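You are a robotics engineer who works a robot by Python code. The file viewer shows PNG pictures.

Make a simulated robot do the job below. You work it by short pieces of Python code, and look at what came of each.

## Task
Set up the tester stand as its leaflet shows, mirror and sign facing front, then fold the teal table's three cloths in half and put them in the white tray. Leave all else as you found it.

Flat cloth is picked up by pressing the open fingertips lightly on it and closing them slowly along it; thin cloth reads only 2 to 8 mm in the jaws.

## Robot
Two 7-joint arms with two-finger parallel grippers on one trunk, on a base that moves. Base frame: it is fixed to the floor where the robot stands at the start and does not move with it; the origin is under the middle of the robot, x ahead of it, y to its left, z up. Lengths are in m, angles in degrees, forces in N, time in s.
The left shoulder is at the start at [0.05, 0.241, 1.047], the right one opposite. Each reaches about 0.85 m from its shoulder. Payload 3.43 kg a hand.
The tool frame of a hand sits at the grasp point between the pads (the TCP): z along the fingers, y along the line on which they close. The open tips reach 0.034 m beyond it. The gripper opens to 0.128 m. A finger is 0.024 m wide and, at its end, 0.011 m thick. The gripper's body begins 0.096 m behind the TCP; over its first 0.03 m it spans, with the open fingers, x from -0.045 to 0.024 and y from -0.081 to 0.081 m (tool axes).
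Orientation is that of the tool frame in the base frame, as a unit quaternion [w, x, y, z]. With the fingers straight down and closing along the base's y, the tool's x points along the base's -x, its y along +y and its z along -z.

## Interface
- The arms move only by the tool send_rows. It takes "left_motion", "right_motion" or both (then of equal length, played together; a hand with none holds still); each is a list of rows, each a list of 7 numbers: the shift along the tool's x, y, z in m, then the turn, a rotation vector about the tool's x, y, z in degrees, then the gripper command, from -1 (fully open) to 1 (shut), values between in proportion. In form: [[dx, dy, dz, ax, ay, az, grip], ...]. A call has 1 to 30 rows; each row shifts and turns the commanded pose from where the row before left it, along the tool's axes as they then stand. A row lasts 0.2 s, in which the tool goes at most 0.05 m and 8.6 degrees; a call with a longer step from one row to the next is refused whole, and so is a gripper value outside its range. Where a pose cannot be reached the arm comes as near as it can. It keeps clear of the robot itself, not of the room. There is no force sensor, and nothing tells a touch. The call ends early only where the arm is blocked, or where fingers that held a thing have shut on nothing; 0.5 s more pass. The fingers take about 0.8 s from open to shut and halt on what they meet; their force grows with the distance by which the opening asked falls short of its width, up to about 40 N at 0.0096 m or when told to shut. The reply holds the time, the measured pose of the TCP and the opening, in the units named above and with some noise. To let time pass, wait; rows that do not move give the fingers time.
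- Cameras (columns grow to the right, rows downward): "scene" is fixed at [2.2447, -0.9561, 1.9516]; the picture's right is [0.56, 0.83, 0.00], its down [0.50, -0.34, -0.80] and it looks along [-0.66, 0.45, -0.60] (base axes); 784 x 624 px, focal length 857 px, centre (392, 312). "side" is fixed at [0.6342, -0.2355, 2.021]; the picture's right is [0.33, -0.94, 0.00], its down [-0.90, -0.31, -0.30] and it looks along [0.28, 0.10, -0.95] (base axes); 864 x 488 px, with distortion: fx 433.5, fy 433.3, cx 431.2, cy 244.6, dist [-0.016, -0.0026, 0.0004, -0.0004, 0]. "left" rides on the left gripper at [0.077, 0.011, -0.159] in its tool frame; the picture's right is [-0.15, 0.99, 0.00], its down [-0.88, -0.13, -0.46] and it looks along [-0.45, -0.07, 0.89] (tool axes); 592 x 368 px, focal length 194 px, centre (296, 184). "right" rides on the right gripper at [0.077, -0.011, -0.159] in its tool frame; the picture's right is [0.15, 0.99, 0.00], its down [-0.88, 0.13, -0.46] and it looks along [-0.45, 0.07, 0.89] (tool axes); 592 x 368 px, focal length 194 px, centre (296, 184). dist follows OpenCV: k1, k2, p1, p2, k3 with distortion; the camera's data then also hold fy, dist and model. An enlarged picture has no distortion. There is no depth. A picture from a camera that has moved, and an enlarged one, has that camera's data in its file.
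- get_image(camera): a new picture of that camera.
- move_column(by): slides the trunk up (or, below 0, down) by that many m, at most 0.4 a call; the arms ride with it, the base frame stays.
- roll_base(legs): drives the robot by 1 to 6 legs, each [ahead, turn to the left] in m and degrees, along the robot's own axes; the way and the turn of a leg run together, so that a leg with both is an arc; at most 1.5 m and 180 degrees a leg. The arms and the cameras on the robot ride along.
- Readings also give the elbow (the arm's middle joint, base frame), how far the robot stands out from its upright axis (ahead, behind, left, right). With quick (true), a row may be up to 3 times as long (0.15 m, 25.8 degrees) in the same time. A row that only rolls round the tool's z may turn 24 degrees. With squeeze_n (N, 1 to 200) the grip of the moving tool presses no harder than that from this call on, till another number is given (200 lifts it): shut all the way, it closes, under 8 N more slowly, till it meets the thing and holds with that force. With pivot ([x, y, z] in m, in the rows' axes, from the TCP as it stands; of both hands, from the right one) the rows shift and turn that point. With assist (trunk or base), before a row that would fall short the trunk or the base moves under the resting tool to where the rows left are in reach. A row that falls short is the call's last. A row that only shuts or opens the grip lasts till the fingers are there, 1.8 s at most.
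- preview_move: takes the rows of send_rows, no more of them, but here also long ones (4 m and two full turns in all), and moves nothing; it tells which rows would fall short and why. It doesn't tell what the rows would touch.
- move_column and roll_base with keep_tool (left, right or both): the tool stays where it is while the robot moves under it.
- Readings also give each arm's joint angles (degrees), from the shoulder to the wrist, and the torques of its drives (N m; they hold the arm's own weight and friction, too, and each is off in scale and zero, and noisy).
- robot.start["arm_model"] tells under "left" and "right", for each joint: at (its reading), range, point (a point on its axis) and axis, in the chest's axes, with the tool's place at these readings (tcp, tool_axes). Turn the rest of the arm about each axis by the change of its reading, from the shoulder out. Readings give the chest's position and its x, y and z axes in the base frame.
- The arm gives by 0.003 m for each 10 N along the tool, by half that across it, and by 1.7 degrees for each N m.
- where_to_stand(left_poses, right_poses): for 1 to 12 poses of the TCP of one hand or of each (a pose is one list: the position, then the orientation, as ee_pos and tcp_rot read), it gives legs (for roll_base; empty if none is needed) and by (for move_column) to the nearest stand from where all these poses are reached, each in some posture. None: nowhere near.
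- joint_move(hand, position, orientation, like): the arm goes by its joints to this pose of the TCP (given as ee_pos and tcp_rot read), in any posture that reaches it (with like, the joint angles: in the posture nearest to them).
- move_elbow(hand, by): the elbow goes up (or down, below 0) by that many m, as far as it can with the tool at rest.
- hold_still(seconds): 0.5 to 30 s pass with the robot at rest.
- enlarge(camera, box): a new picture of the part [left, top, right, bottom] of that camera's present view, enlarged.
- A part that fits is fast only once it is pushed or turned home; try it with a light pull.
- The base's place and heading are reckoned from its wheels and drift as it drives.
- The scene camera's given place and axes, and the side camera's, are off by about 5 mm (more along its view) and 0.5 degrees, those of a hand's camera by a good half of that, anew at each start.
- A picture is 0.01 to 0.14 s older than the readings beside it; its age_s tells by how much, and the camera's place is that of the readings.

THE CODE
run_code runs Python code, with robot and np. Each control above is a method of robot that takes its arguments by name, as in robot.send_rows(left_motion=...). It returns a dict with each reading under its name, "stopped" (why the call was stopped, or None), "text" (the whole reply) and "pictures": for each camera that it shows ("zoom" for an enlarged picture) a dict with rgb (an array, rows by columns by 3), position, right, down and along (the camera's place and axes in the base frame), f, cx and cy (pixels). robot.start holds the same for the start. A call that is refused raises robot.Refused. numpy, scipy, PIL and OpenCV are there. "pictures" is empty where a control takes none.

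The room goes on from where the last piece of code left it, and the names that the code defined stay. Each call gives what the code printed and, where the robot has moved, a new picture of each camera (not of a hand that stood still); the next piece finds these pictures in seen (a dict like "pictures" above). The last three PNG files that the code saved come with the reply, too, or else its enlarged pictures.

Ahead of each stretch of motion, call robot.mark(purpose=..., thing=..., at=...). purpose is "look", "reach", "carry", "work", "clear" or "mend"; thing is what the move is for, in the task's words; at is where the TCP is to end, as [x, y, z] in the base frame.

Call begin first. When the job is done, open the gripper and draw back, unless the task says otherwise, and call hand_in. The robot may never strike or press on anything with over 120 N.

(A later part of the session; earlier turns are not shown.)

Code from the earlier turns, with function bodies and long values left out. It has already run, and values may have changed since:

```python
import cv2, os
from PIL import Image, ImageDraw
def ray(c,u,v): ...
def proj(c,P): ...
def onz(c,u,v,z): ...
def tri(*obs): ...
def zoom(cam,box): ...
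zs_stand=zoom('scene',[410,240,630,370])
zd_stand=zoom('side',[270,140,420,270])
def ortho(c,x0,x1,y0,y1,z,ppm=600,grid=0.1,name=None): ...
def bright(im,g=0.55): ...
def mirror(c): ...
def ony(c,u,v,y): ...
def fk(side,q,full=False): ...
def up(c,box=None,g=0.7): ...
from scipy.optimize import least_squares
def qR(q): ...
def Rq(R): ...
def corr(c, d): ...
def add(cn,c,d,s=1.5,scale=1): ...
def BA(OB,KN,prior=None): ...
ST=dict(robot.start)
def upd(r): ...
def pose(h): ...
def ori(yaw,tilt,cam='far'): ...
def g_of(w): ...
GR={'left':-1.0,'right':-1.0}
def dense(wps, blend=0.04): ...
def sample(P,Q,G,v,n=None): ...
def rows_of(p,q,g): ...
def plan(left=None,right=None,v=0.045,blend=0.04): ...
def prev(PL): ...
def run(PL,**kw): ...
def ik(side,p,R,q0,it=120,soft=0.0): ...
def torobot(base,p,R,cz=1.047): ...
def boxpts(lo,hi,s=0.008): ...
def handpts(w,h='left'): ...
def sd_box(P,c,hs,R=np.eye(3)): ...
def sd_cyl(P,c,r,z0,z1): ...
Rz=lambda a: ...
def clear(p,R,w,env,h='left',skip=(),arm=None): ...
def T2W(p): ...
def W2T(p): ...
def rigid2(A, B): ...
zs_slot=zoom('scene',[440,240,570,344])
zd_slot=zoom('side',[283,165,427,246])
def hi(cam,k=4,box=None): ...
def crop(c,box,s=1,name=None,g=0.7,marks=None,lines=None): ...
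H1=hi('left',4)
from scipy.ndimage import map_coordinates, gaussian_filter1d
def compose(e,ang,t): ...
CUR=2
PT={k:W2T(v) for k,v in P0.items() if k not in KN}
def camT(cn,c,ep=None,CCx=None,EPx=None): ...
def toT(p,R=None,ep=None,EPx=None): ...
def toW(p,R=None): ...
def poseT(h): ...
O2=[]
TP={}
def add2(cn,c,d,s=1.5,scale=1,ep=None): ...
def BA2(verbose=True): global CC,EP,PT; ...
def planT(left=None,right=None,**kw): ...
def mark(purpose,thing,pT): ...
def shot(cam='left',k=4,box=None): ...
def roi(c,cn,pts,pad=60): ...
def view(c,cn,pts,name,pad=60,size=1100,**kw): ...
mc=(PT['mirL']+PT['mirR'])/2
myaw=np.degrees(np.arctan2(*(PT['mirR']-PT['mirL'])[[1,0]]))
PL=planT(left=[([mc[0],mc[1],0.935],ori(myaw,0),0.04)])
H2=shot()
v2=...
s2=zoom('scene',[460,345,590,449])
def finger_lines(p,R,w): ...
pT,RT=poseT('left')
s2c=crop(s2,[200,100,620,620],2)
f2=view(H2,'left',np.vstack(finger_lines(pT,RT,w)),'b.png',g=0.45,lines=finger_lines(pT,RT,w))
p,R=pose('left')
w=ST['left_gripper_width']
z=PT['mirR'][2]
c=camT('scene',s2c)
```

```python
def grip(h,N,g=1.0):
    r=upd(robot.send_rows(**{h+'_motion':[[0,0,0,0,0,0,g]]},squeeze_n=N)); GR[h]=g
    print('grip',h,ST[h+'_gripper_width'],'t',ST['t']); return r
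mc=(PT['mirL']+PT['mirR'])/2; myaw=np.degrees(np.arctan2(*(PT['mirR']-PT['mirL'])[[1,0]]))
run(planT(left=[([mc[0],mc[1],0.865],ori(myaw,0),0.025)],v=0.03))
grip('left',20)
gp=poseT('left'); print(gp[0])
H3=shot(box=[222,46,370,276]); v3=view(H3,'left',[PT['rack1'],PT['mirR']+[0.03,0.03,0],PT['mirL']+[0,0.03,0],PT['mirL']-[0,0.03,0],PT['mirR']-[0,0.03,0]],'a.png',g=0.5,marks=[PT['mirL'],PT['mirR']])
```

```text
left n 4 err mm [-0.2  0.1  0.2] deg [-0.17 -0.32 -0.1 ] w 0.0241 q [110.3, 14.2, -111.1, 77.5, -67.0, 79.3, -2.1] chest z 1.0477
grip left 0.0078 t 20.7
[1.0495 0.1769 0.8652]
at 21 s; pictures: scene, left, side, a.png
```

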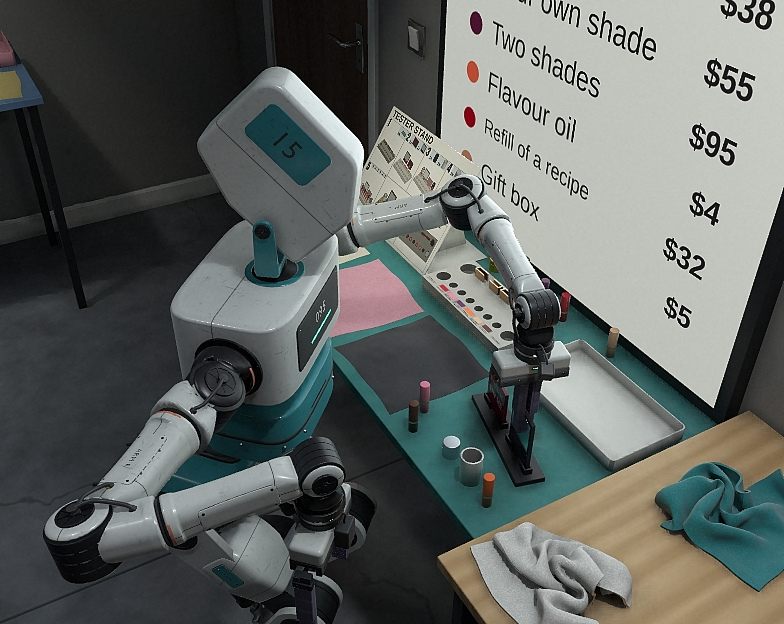

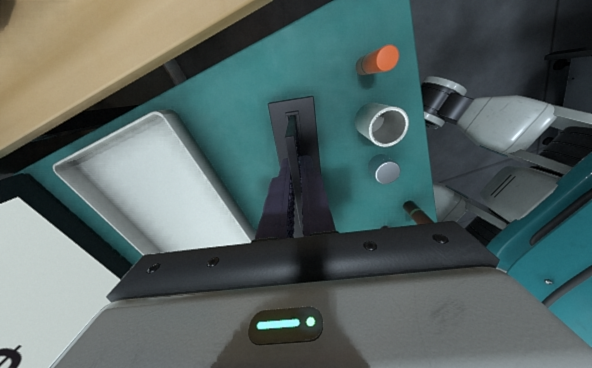

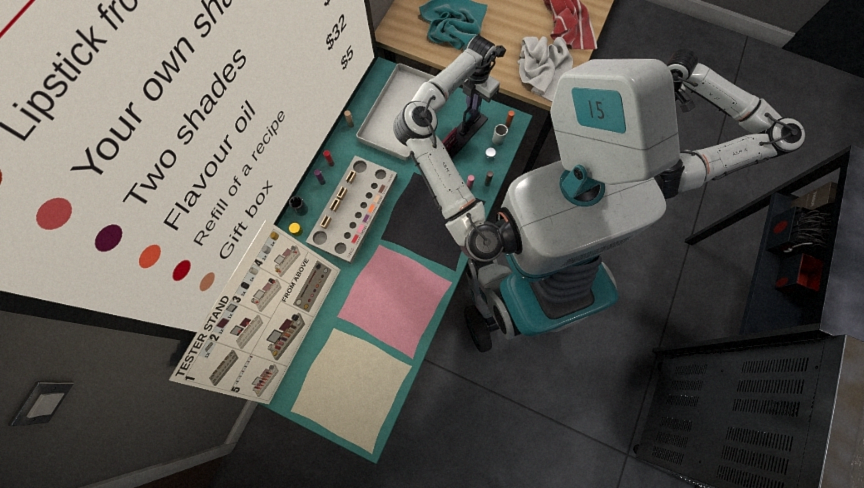

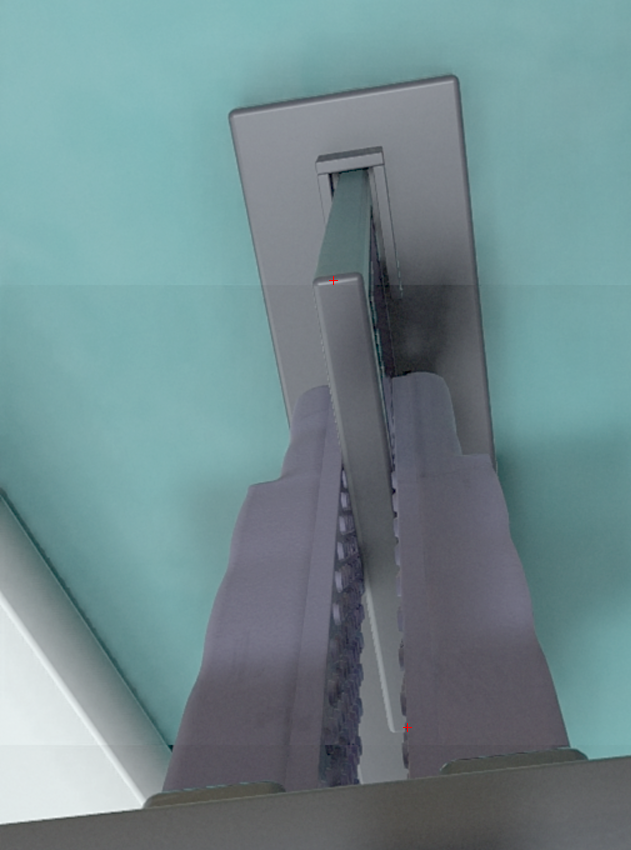

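```python
slot1=np.array([0.5694,0.4357]);slot2=np.array([0.6736,0.4357])
mark('carry','mirror',[*slot1,0.887])
p=gp[0]
PL=planT(left=[([p[0],p[1],0.99],ori(myaw,0)),([0.62,0.41,0.97],ori(0,0)),([*slot1,0.922],ori(0,0))],v=0.04,blend=0.035)
print(prev(PL)); run(PL)
H4=shot()
pT,RT=poseT('left')
def plate_lines(p,R,top,h,w=0.087,t=0.007,dx=0,dy=0):
    c=lambda sx,sy,z:[dx+sx*w/2,dy+sy*t/2,z]
    b=top+h
    L=[[c(1,1,b),c(1,-1,b),c(-1,-1,b),c(-1,1,b),c(1,1,b)],[c(1,1,top),c(1,-1,top),c(-1,-1,top),c(-1,1,top),c(1,1,top)]]
    return [np.array(l)@R.T+p for l in L]
KS=['k1a','k1b','k2a','k2b','k3a','k3b','k4a','k4b']
v4=view(H4,'left',[PT[k] for k in KS+['h1','h6','hBlack','plum','cherry','hSilver']],'a.png',g=0.6,marks=[PT[k] for k in KS+['h1','h2','h3','h4','h5','h6','hBlack','plum','cherry','hSilver','black']],lines=plate_lines(pT,RT,-0.010,0.1215))
s4=zoom('scene',[425,215,555,319]);s4['ep']=0
crop(camT('scene',s4),[200,100,600,500],2.5,'b.png',marks=[PT[k] for k in KS],lines=plate_lines(pT,RT,-0.010,0.1215)); s4c=crop(s4,[200,100,600,500],2.5)
```

```text
every row is in reach
left n 19 err mm [-0.2 -1.1  1.5] deg [0.01 0.23 0.12] w 0.0078 q [135.3, 88.6, -115.6, 87.3, -90.0, 109.8, -46.4] chest z 1.0464
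at 25 s; pictures: scene, left, side, a.png, b.png
```

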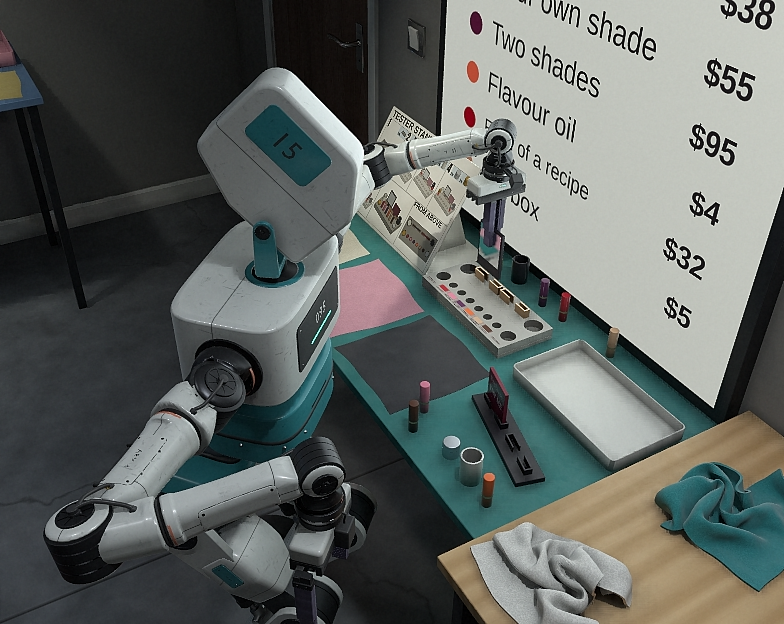

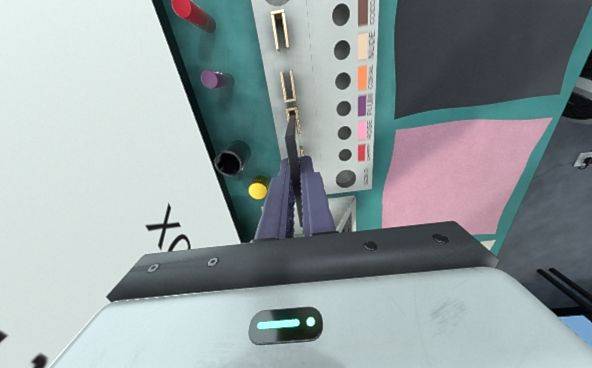

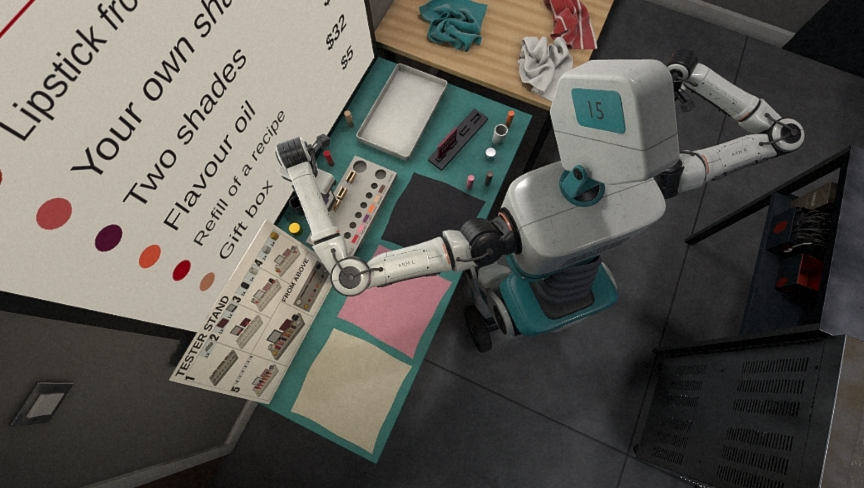

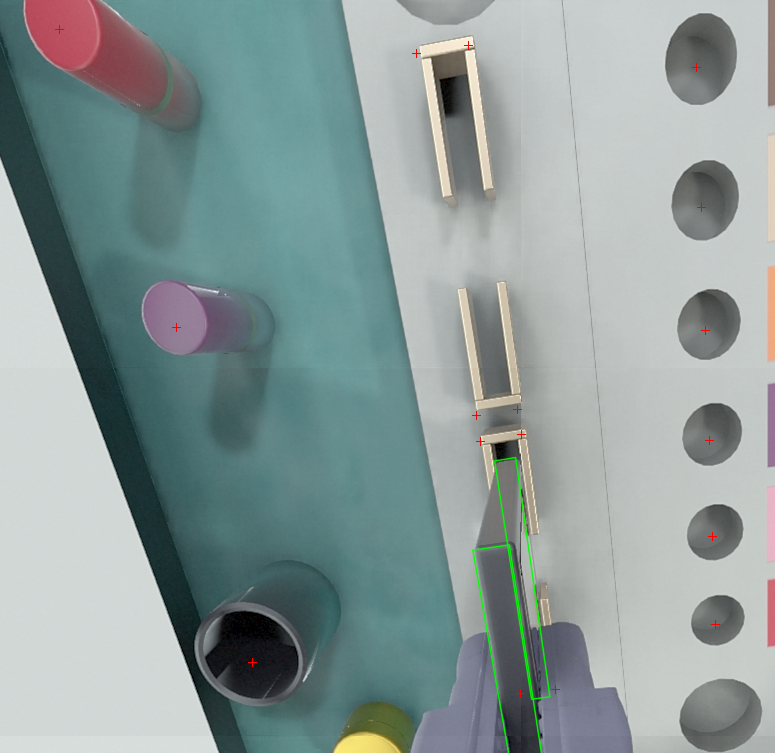

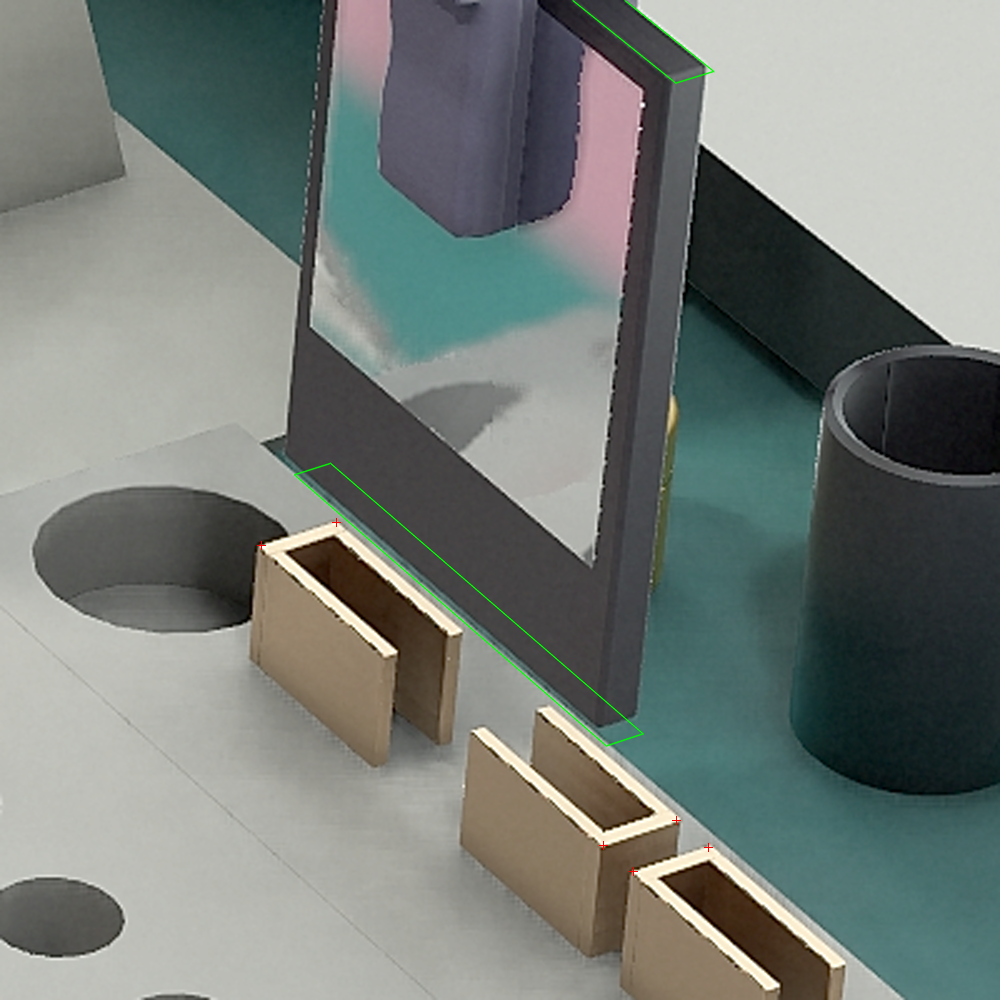

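```python
def edge_pts(c,P,Nn,search,pol=0,nst=41):
    # P: 3D points, Nn: 3D search directions; returns offsets (m) of strongest edge and strength
    if '_f' not in c: c['_f']=c['rgb'].astype(np.float32)
    im=c['_f']; s=np.linspace(-search,search,nst)
    Q=P[:,None,:]+Nn[:,None,:]*s[None,:,None]; uv=proj(c,Q)-0.5
    ok=((uv[...,0]>1)&(uv[...,1]>1)&(uv[...,0]<im.shape[1]-2)&(uv[...,1]<im.shape[0]-2)).all(1)
    V=np.stack([map_coordinates(im[...,k],[uv[...,1],uv[...,0]],order=1) for k in range(3)],-1)
    px=np.linalg.norm(uv[:,1]-uv[:,0],axis=-1).mean()
    D=gaussian_filter1d(V,max(0.8,0.9/px),axis=1,order=1,mode='nearest')/px
    M=np.linalg.norm(D,axis=-1) if pol==0 else pol*D.sum(-1)/1.7
    i=M[:,1:-1].argmax(1)+1; a,b,d=[M[np.arange(len(M)),i+k] for k in(-1,0,1)]
    off=s[i]+np.clip((a-d)/(2*(a-2*b+d)-1e-9),-1,1)*(s[1]-s[0])
    return off,b*ok
def fit_circle(c,C,r,search=0.003,pol=0,arc=(0,360),B=np.eye(3),fixr=False,iters=2):
    C=np.array(C,float); a=np.radians(np.linspace(*arc,90,endpoint=False)); N2=np.stack([np.cos(a),np.sin(a)],1); Nn=N2@B[:,:2].T
    for it in range(iters):
        off,st=edge_pts(c,C+r*Nn,Nn,search,pol); m=st>max(1.0,0.2*np.median(st))
        if m.sum()<15: return None
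        pts=(r+off[m])[:,None]*N2[m]
        best=None;rng=np.random.default_rng(0)
        f=lambda x:np.linalg.norm(pts-x[:2],axis=1)-(r if fixr else x[2])
        s=least_squares(f,[0,0,r],loss='soft_l1',f_scale=0.0003); s=least_squares(f,s.x,loss='cauchy',f_scale=0.0002)
        C=C+B[:,:2]@s.x[:2]; r=r if fixr else s.x[2]; search=min(search,0.0012)
    return C,r,float(np.mean(np.abs(s.fun)<0.0003)*m.mean())
def circ(C,r,B=np.eye(3)):
    a=np.linspace(0,2*np.pi,60); return np.array(C)+r*np.stack([np.cos(a),np.sin(a)],1)@B[:,:2].T
RAD=dict(h1=.0108,h2=.0108,h3=.0108,h4=.0108,h5=.0108,h6=.0108,hGold=.018,hSilver=.018,hWhite=.022,hBlack=.022)
def obs_holes(cn,c,names,minq=0.6,sig=0.0002,search=0.004):
    global O2
    c.setdefault('ep',CUR); cT=camT(cn,c); out={}
    for k in names:
        f=fit_circle(cT,PT[k],RAD[k],search,pol=1)
        if f is None or f[2]<minq: print(cn,k,'poor',f);continue
        uv=proj(cT,f[0]); out[k]=tuple(uv); print(cn,k,((f[0]-PT[k])[:2]*1000).round(2),'r %.2f q %.2f'%(f[1]*1000,f[2]))
        O2.append((cn,c,k,uv[0],uv[1],sig*c['f']/np.linalg.norm(PT[k]-cT['position'])))
HS=list(RAD)
O2=[o for o in O2 if o[2] not in HS]
zs_h=zoom('scene',[428,250,558,354]);zs_h['ep']=0
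obs_holes('scene',zs_stand,HS,sig=0.0004); obs_holes('side',zd_stand,HS,sig=0.0004)
obs_holes('left',H1,['hSilver','hBlack','h5','h6'],sig=0.0005); obs_holes('left',H4,['hGold','h1','h2','h3','h4','h5','h6'],sig=0.0003)
add2('left',v4,dict(k4a=(472,37),k4b=(419,45),k3a=(520,403),k3b=(477,409),k2a=(525,429),k2b=(482,435),plum=(175,318),black=(249,653)),1.2)
BA2()
for k in KS+HS: print(k,PT[k])
```

```text
scene h1 [ 0.19 -0.44] r 10.84 q 0.94
scene h2 [ 0.29 -0.23] r 10.86 q 0.98
scene h3 [ 0.57 -0.28] r 10.84 q 0.99
scene h4 [ 0.37 -0.29] r 10.86 q 0.96
scene h5 [ 0.33 -0.45] r 10.85 q 0.99
scene h6 [ 0.41 -0.44] r 10.87 q 0.98
scene hGold [ 0.54 -0.45] r 17.81 q 0.96
scene hSilver [ 0.43 -0.  ] r 17.81 q 0.98
scene hWhite [ 0.77 -0.41] r 21.91 q 0.73
scene hBlack [ 0.66 -0.08] r 21.96 q 0.97
side h1 [-0.3  -0.27] r 10.84 q 1.00
side h2 [-0.21 -0.11] r 10.84 q 1.00
side h3 [ 0.08 -0.23] r 10.85 q 1.00
side h4 [-0.09 -0.3 ] r 10.85 q 1.00
side h5 [-0.11 -0.51] r 10.83 q 1.00
side h6 [-0.06 -0.55] r 10.83 q 1.00
side hGold [-0.04 -0.17] r 17.82 q 1.00
side hSilver [-0.02 -0.23] r 17.82 q 1.00
side hWhite [-0.01 -0.03] r 21.97 q 0.99
side hBlack [-0.07 -0.2 ] r 21.98 q 1.00
left hSilver [0.37 0.29] r 17.85 q 1.00
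left hBlack [0.6  0.38] r 22.01 q 1.00
left h5 [0.06 0.17] r 10.89 q 0.90
left h6 [0.21 0.07] r 10.89 q 1.00
left hGold [ 1.58 -0.9 ] r 17.83 q 1.00
left h1 [ 1.36 -1.  ] r 10.85 q 1.00
left h2 [ 1.47 -0.87] r 10.85 q 1.00
left h3 [ 1.77 -1.01] r 10.86 q 1.00
left h4 [ 1.6  -1.12] r 10.87 q 1.00
left h5 [ 1.57 -1.35] r 10.88 q 1.00
left h6 [ 1.56 -1.41] r 10.87 q 1.00
{'left': [-1.05, -1.16, 1.89, -0.09, -0.12, -0.32], 'scene': [2.04, 1.27, 3.69, 0.32, 0.63, -0.21], 'side': [3.09, 1.05, 7.21, 0.16, -0.06, -0.04], 'right': [0.0, 0.0, 0.0, 0.0, 0.0, 0.0]} rms 0.45
{0: array([ 5.4835, -0.4002,  0.1311]), 1: array([ 4.6957, -0.3868,  0.1449]), 2: array([ 4.3983, -0.3827,  0.1496])}
bad [('left', 'f4', [1.3, 2.3]), ('left', 'g2', [-2.7, -0.2])]
k1a [0.5202 0.4282 0.7973]
k1b [0.5205 0.4425 0.7974]
k2a [0.6162 0.4278 0.7974]
k2b [0.6162 0.4423 0.7974]
k3a [0.6244 0.4281 0.7974]
k3b [0.6246 0.4425 0.7973]
k4a [0.7197 0.428  0.7973]
k4b [0.7201 0.4429 0.7973]
h1 [0.5302 0.36   0.7756]
h2 [0.5662 0.3601 0.7756]
h3 [0.6022 0.3601 0.7756]
h4 [0.6382 0.3601 0.7756]
h5 [0.6742 0.3602 0.7756]
h6 [0.7102 0.3602 0.7755]
hGold [0.4862 0.3599 0.7756]
hSilver [0.7543 0.3603 0.7756]
hWhite [0.4891 0.432  0.7755]
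hBlack [0.7513 0.4323 0.7755]
at 25 s; pictures: 105_zoom.png
```

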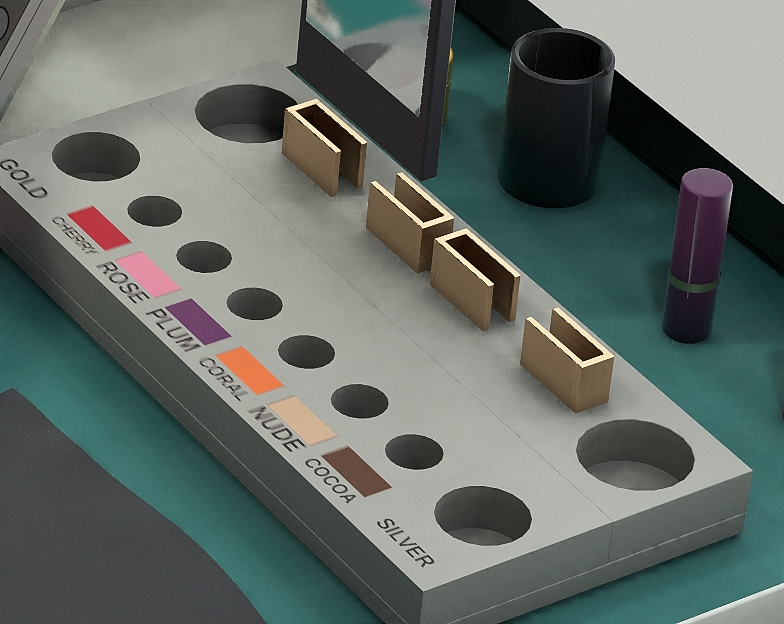

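```python
pT,RT=poseT('left'); print(pT)
m4=view(H4,'left',[PT['k2a'],PT['k2b'],PT['k3a'],pT+[0.044,0,0.01]],'a.png',g=0.6,pad=40,marks=[PT[k] for k in KS])
```

```text
[0.5665 0.4349 0.9235]
at 25 s; pictures: a.png
```

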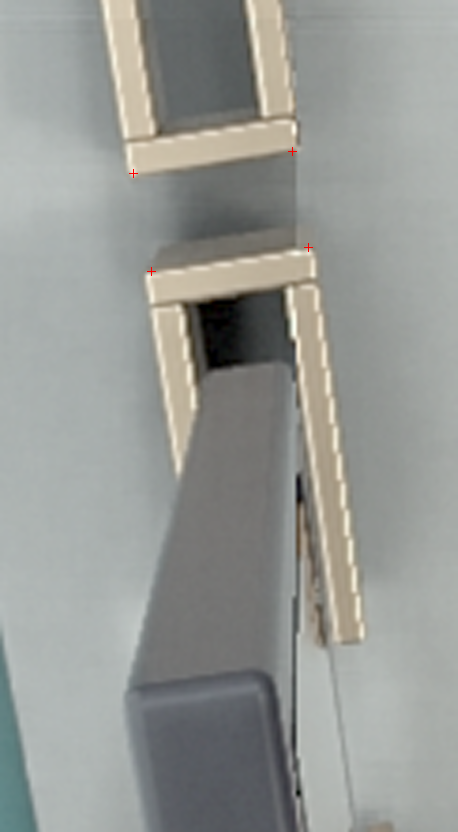

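```python
cl=camT('left',m4);cs=camT('scene',s4c)
b1=tri((cl,246,367),(cs,618,722)); t1=tri((cl,199,679),(cs,688,72)); print('bottom R',b1,'top R',t1)
print('in tool',RT.T@(b1[0]-pT),RT.T@(t1[0]-pT))
print('bottom L',onz(cs,286,455,b1[0][2]),'bottom R front',onz(cs,600,727,b1[0][2]),'back',onz(cs,637,716,b1[0][2]))
zk=PT['k2a'][2]
print('slot inner R end',onz(cl,187,303,zk),onz(cl,285,287,zk)); print('scene slot',onz(cs,604,833,zk),onz(cs,657,813,zk),onz(cs,283,552,zk),onz(cs,337,535,zk))
```

```text
bottom R (array([0.609 , 0.4342, 0.8144]), np.float64(9.91646111715301e-05)) top R (array([0.6105, 0.434 , 0.9339]), np.float64(0.00023679918217926478))
in tool [0.0429 0.0007 0.1089] [ 0.0439  0.001  -0.0105]
bottom L [0.521  0.4309 0.8144] bottom R front [0.6087 0.4309 0.8144] back [0.609  0.4377 0.8144]
slot inner R end [0.6131 0.4395 0.7974] [0.6132 0.4304 0.7974]
scene slot [0.6134 0.4301 0.7974] [0.6129 0.4406 0.7974] [0.5235 0.4301 0.7974] [0.5235 0.4405 0.7974]
at 25 s; pictures: none, as the robot has not moved
```

```python
run(planT(left=[([0.5694,0.4359,0.909],ori(0,0))],v=0.01))
pT,RT=poseT('left'); print(pT)
H5=shot(box=[222,46,370,230],k=4)
m5=view(H5,'left',[PT['k2a'],PT['k2b'],PT['k3a'],pT+[0.044,0,0.01]],'a.png',g=0.6,pad=40,marks=[PT[k] for k in KS])
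s5=zoom('scene',[425,215,555,319]);s5['ep']=0
s5c=crop(s5,[270,230,520,480],4,'b.png')
```

```text
left n 3 err mm [-0.2  0.2  1. ] deg [0.01 0.23 0.04] w 0.0078 q [133.6, 88.9, -116.3, 87.8, -90.1, 107.5, -46.2] chest z 1.0464
[0.5692 0.4361 0.91  ]
at 26 s; pictures: scene, left, side, a.png, b.png
```

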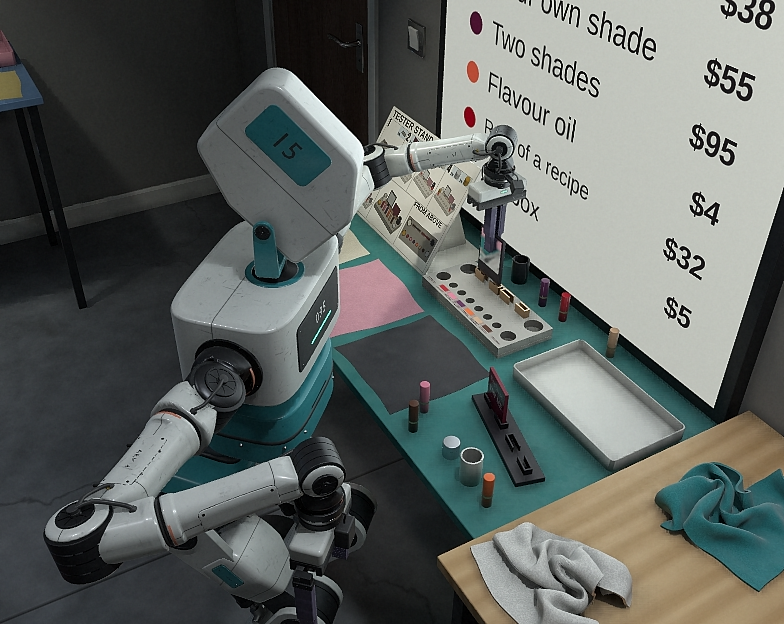

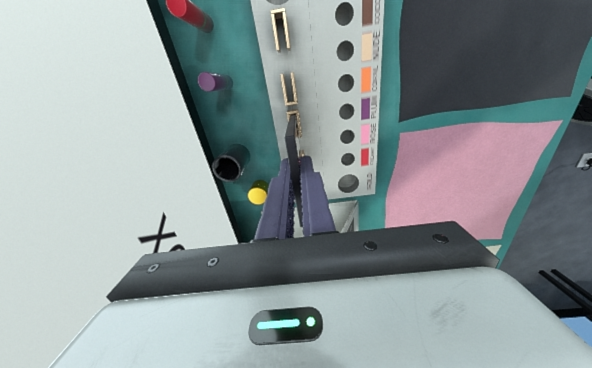

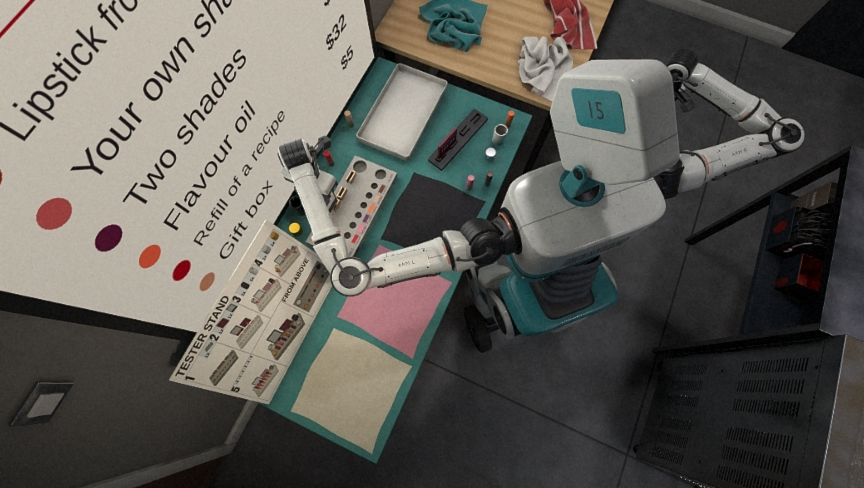

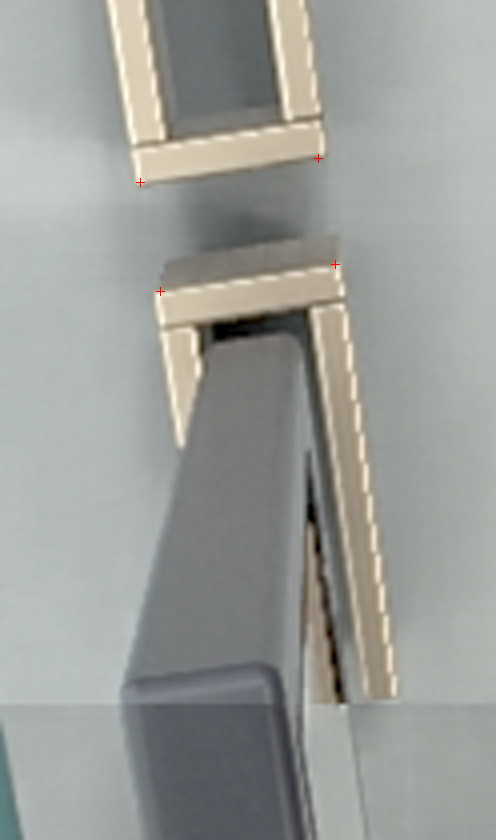

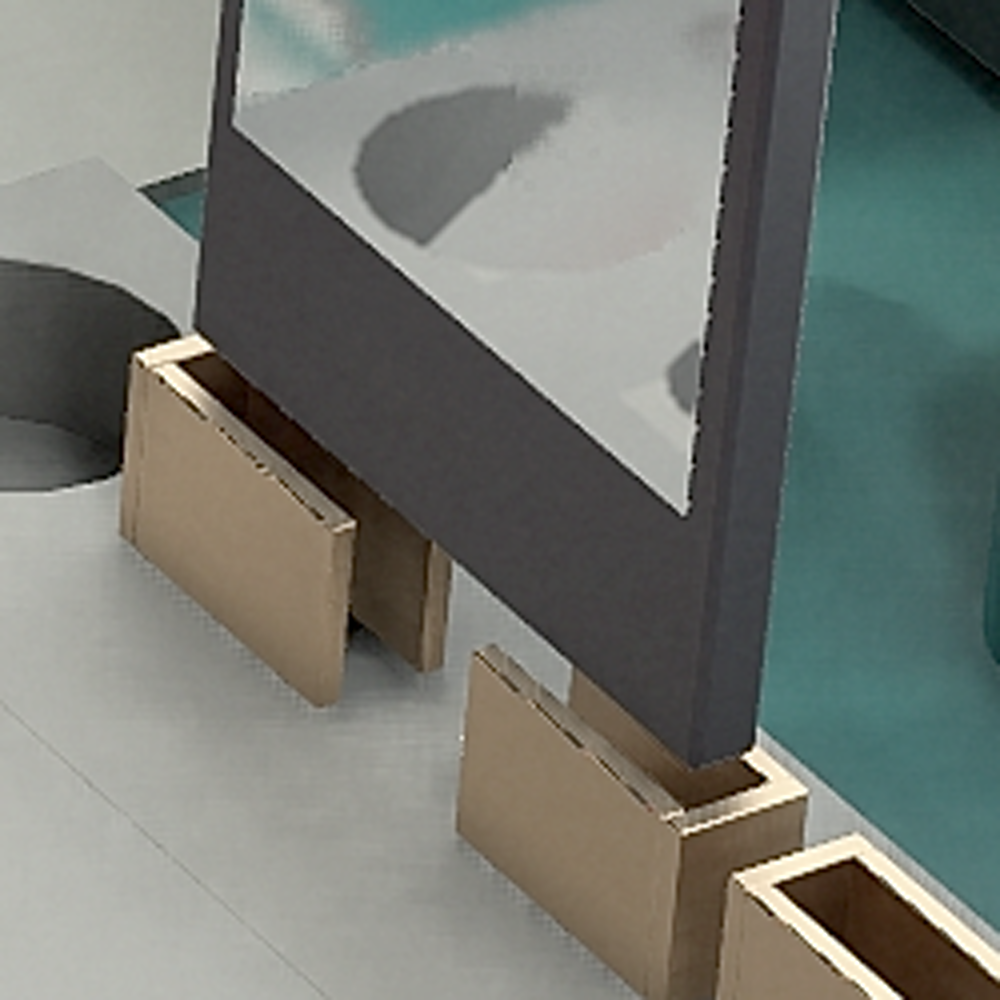

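```python
def rel(h,d,v=0.01,g=None):
    p,R=poseT(h); return run(planT(**{h:[(p+np.array(d),None,g)]},v=v))
rel('left',[0,0,-0.0275],v=0.008)
print(poseT('left')[0],ST['left_joint torques'])
s6=zoom('scene',[425,215,555,319]);s6['ep']=0
crop(s6,[200,150,560,520],2.5,'b.png');
```

```text
left n 5 err mm [-0.1 -0.1  2.7] deg [ 0.1  -0.35 -0.  ] w 0.0078 q [130.9, 90.5, -117.1, 89.2, -90.5, 103.7, -46.2] chest z 1.0465
[0.5691 0.436  0.8852] [4.48, -5.35, 4.36, 1.17, 0.41, -0.22, -0.09]
at 28 s; pictures: scene, left, side, b.png
```

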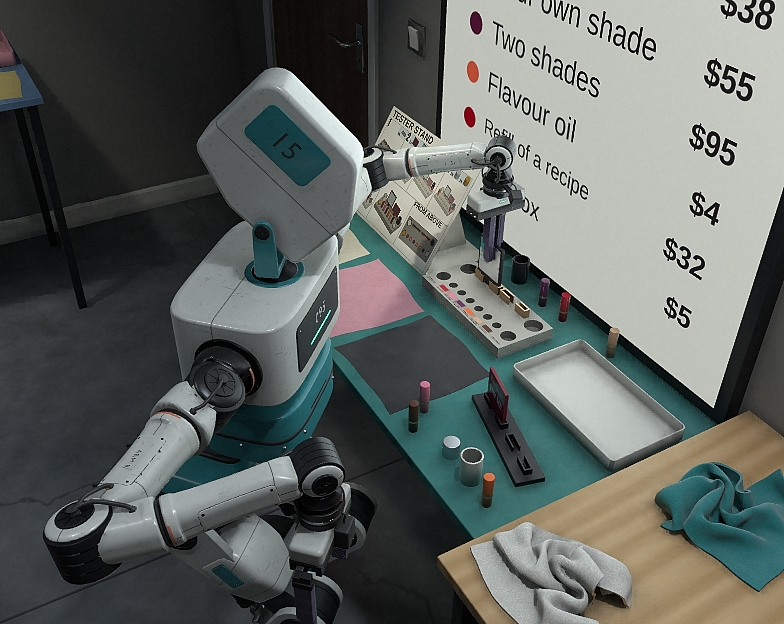

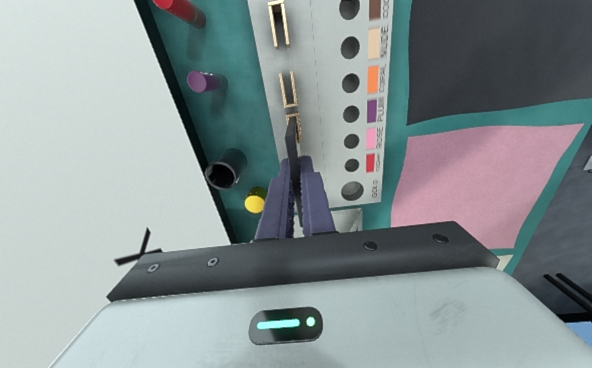

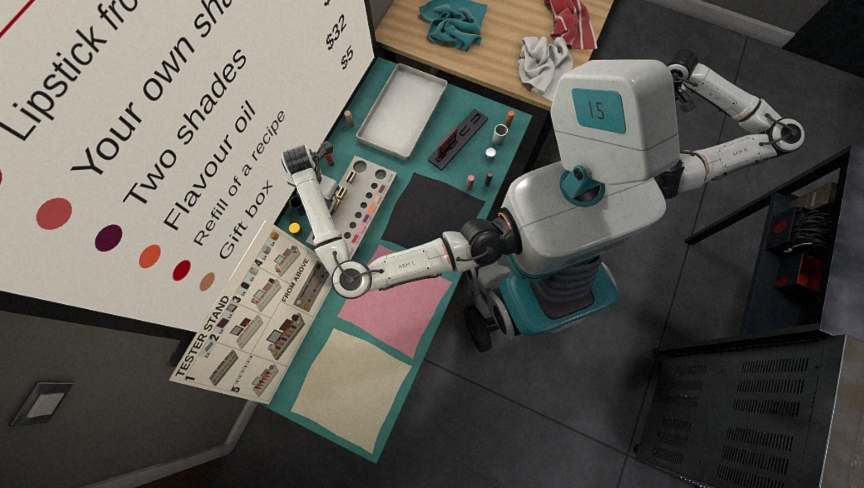

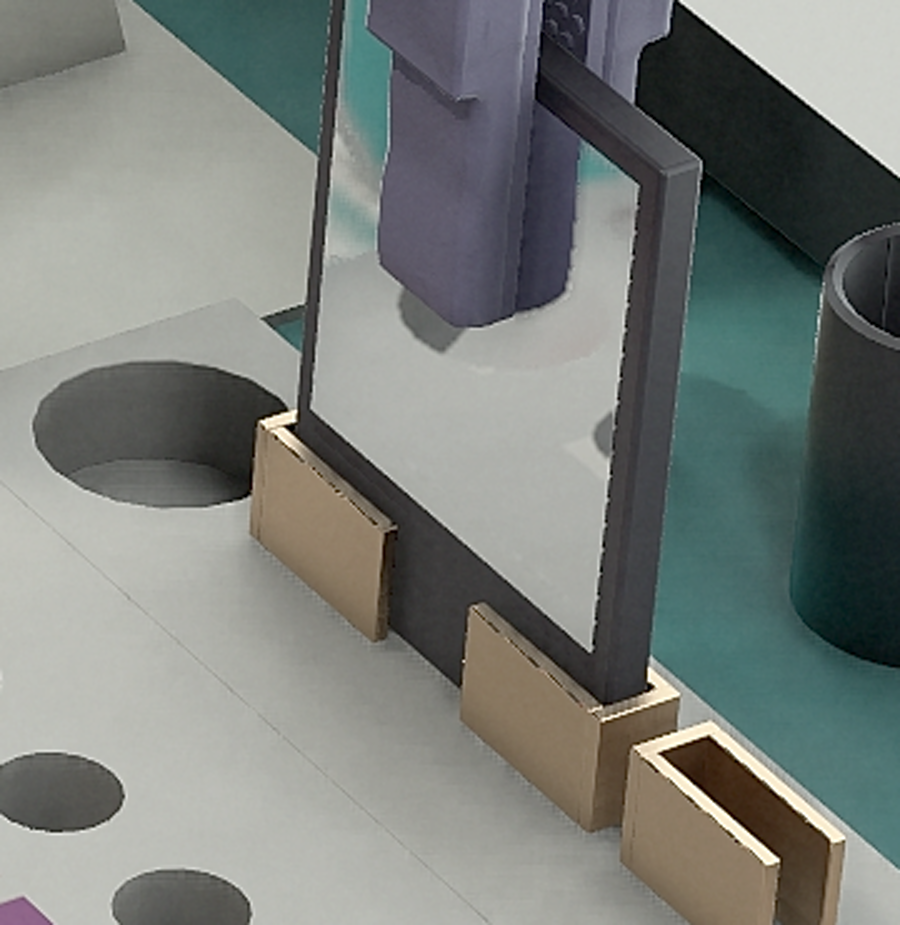

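```python
def release(h,w,dz=0.0):
    p,R=pose(h); d=R.T@np.array([0,0,dz]); g=g_of(w)
    r=upd(robot.send_rows(**{h+'_motion':[[*map(float,d),0,0,0,g]] if dz==0 else [[*map(float,d),0,0,0,GR[h]],[0,0,0,0,0,0,g]]})); GR[h]=g
    print('released',ST[h+'_gripper_width'],poseT(h)[0])
mark('clear','mirror',[0.569,0.436,0.95])
release('left',0.03,0.002)
sc=(PT['signL']+PT['signR'])/2; syaw=np.degrees(np.arctan2(*(PT['signR']-PT['signL'])[[1,0]])); print(sc,syaw)
p=poseT('left')[0]
mark('reach','sign',[sc[0],sc[1],0.83])
PL=planT(left=[([p[0],p[1],0.965],ori(0,0)),([0.70,0.36,0.96],ori(-5,0)),([sc[0],sc[1],0.925],ori(syaw,0)),([sc[0],sc[1],0.8305],ori(syaw,0))],v=0.04,blend=0.03)
print(prev(PL)); run(PL)
H6=shot(box=[222,46,370,276]); v6=view(H6,'left',[PT['signR']+[0.04,0.03,0],PT['signL']+[0,0.03,0],PT['signL']-[0,0.03,0],PT['signR']-[0,0.03,0]],'a.png',g=0.6,marks=[PT['signL'],PT['signR']])
```

```text
released 0.0296 [0.5691 0.4358 0.8839]
[0.9274 0.2085 0.8399] -15.013869725012192
every row is in reach
left n 16 err mm [-0.7 -0.5 -0.6] deg [-0.43  0.19  0.19] w 0.0296 q [113.1, 36.0, -116.4, 103.3, -73.7, 74.3, 0.9] chest z 1.0473
at 32 s; pictures: scene, left, side, a.png
```

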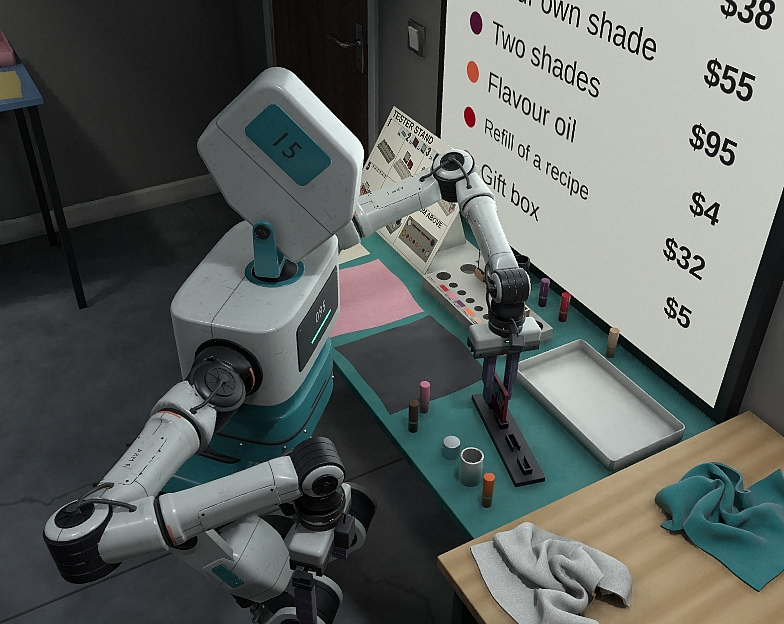

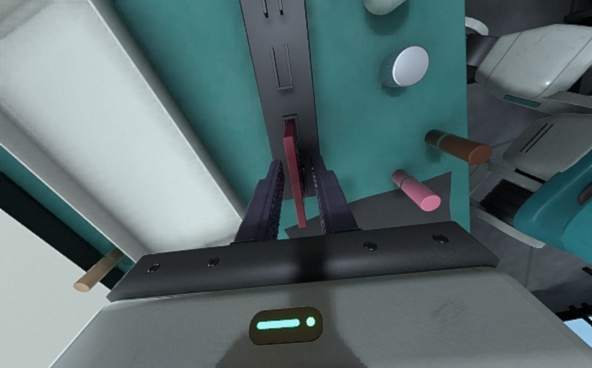

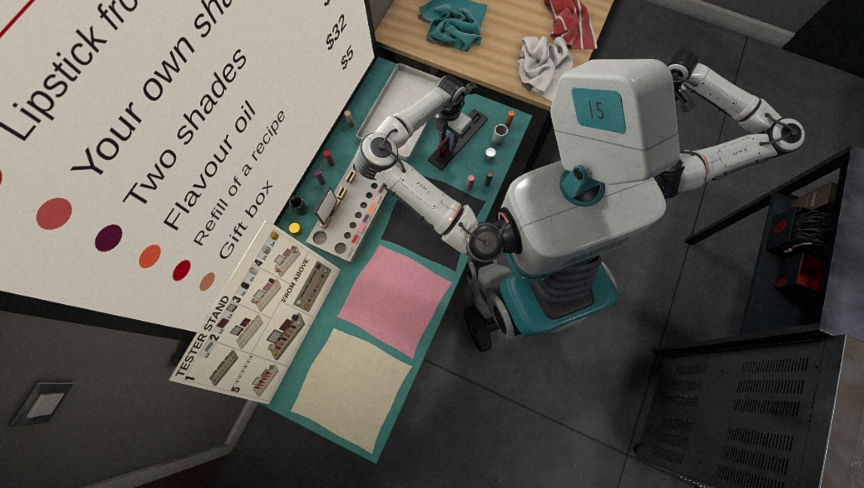

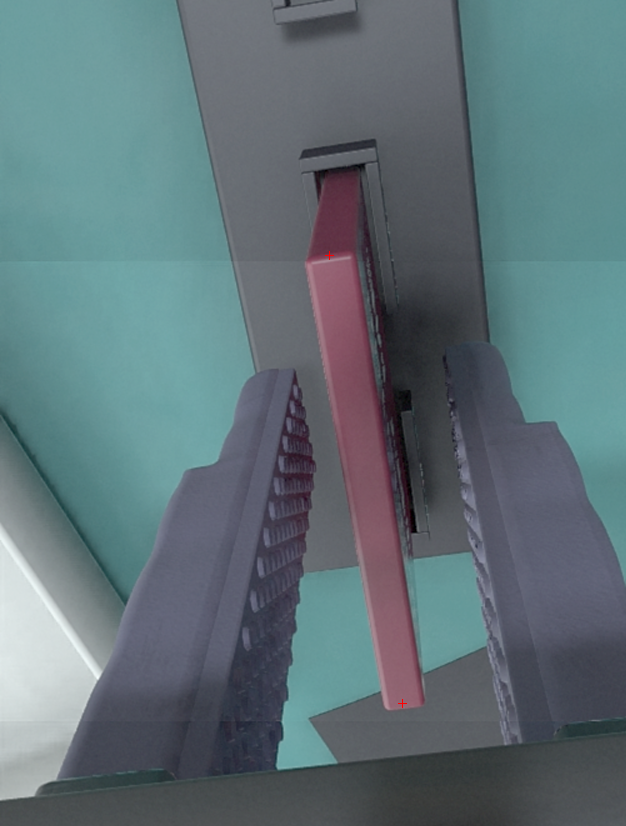

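```python
H6f=shot()
grip('left',20); p,Rg=poseT('left')
mark('carry','sign',[0.672,0.4357,0.85])
PL=planT(left=[([p[0],p[1],0.92],Rg),([0.70,0.425,0.92],ori(0,0)),([0.672,0.4357,0.905],ori(0,0)),([0.672,0.4357,0.8775],ori(0,0))],v=0.038,blend=0.025)
print(prev(PL)); run(PL)
pT,RT=poseT('left'); print(pT)
H7=shot()
m7=view(H7,'left',[PT['k4a'],PT['k4b'],pT+[0.044,0,0.01]],'a.png',g=0.6,pad=60,marks=[PT[k] for k in KS])
s7=zoom('scene',[445,235,575,339]);s7['ep']=0
s7c=crop(s7,[230,150,560,520],2.5,'b.png')
```

```text
grip left 0.0075 t 33.8
every row is in reach
left n 14 err mm [-1.  -1.3  0.5] deg [0.35 0.1  0.27] w 0.0075 q [124.1, 76.1, -119.4, 88.3, -82.6, 94.1, -34.2] chest z 1.0464
[0.6711 0.4343 0.878 ]
at 37 s; pictures: scene, left, side, a.png, b.png
```

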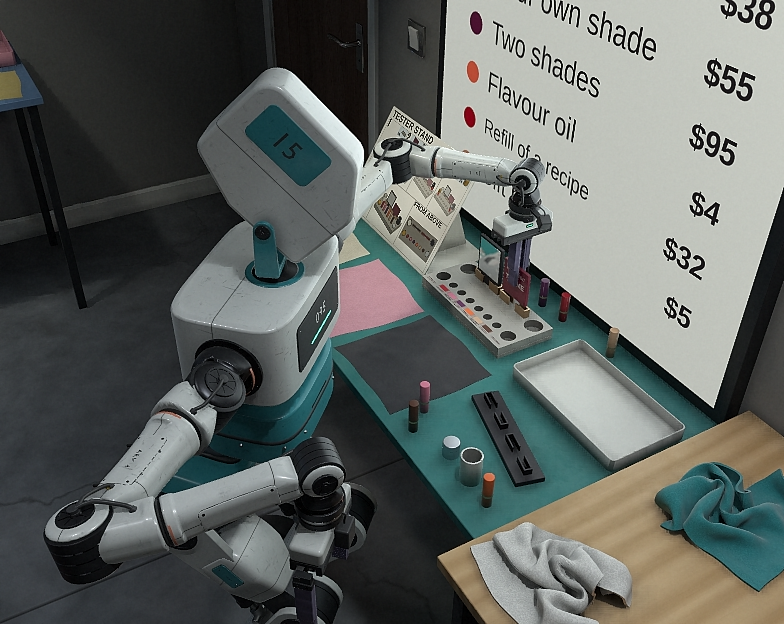

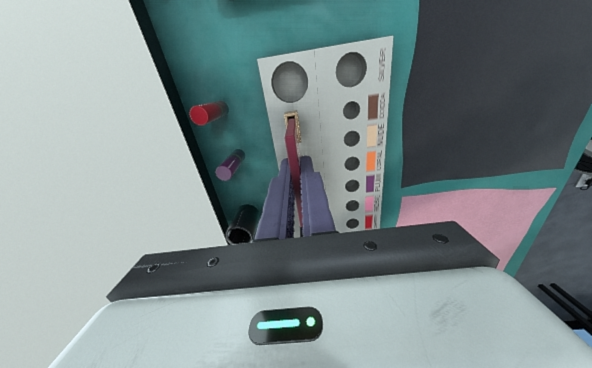

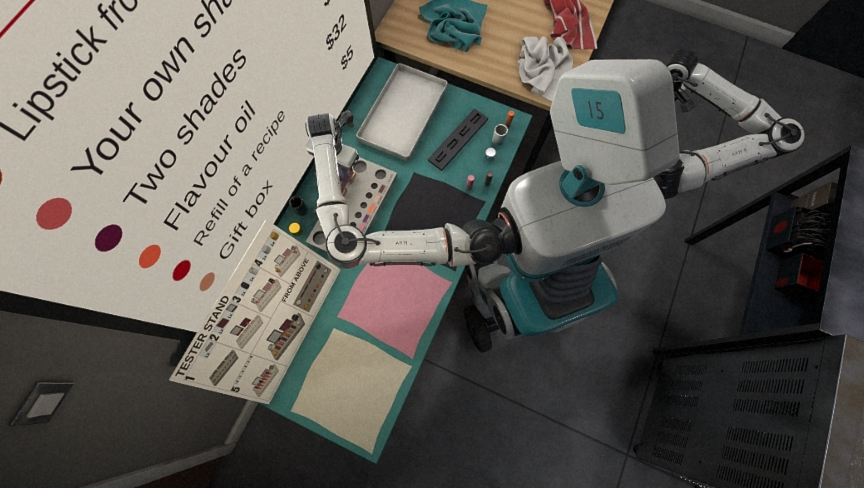

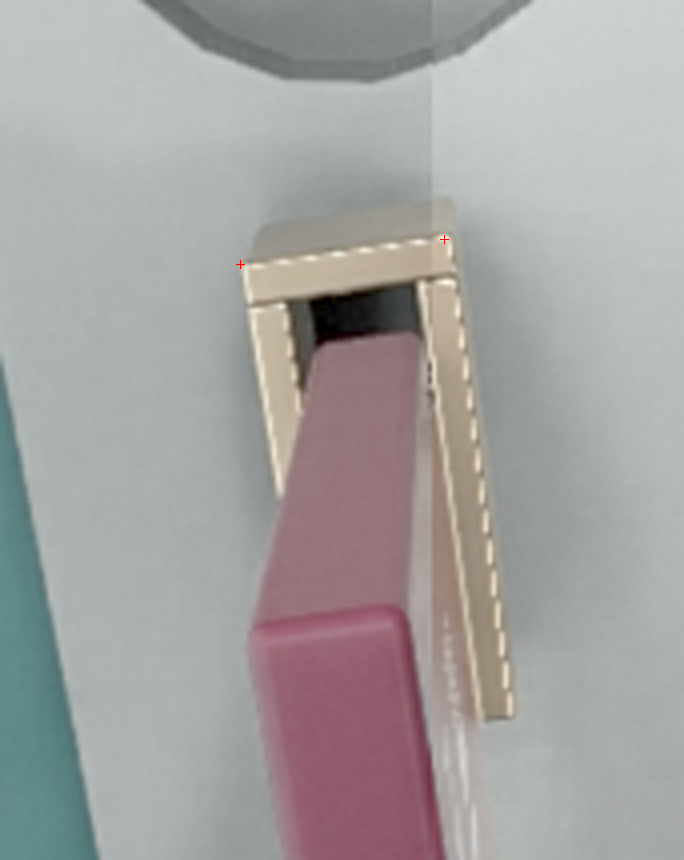

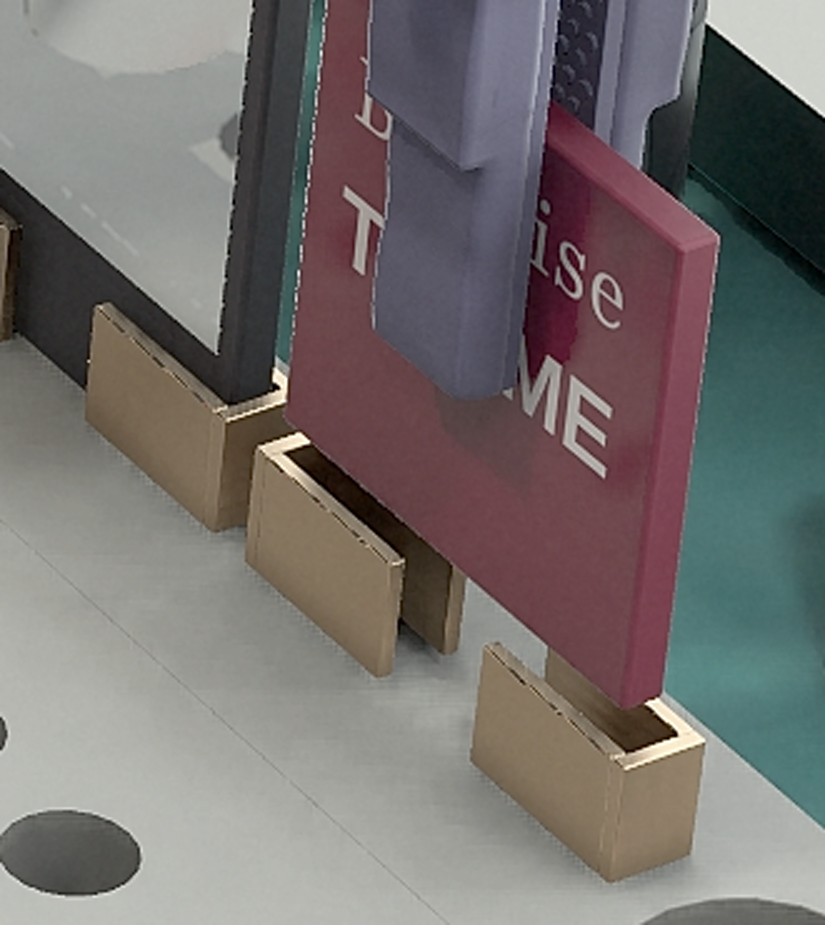

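```python
cl=camT('left',m7);cs=camT('scene',s7c)
b1=tri((cl,366,338),(cs,642,704)); print('bottom R',b1)
print('slot R',tri((cl,354,293),(cs,652,743)))
print('bottom L front',onz(cs,285,422,b1[0][2]),'R front',onz(cs,621,709,b1[0][2]),'slot L',onz(cs,283,452,zk))
```

```text
bottom R (array([0.7147, 0.4343, 0.8039]), np.float64(1.411259335761489e-05))
slot R (array([0.7171, 0.435 , 0.7979]), np.float64(0.00010030032026150908))
bottom L front [0.6281 0.4298 0.8039] R front [0.7143 0.4307 0.8039] slot L [0.6273 0.4306 0.7974]
at 37 s; pictures: none, as the robot has not moved
```

```python
p,R=poseT('left'); q=p+[0.0012,0.001,0]
run(planT(left=[(q-[0,0,0.003],None),(q-[0,0,0.0302],None)],v=0.007,blend=0.0))
print(poseT('left')[0])
s7=zoom('scene',[445,235,575,339]);crop(s7,[230,150,560,520],2.5,'b.png');
```

```text
left n 6 err mm [ 0.5 -0.1  2.6] deg [-0.01 -0.23 -0.  ] w 0.0075 q [122.8, 76.2, -122.9, 88.9, -82.8, 89.0, -34.2] chest z 1.0478
[0.6728 0.4352 0.8504]
at 39 s; pictures: scene, left, side, b.png
```

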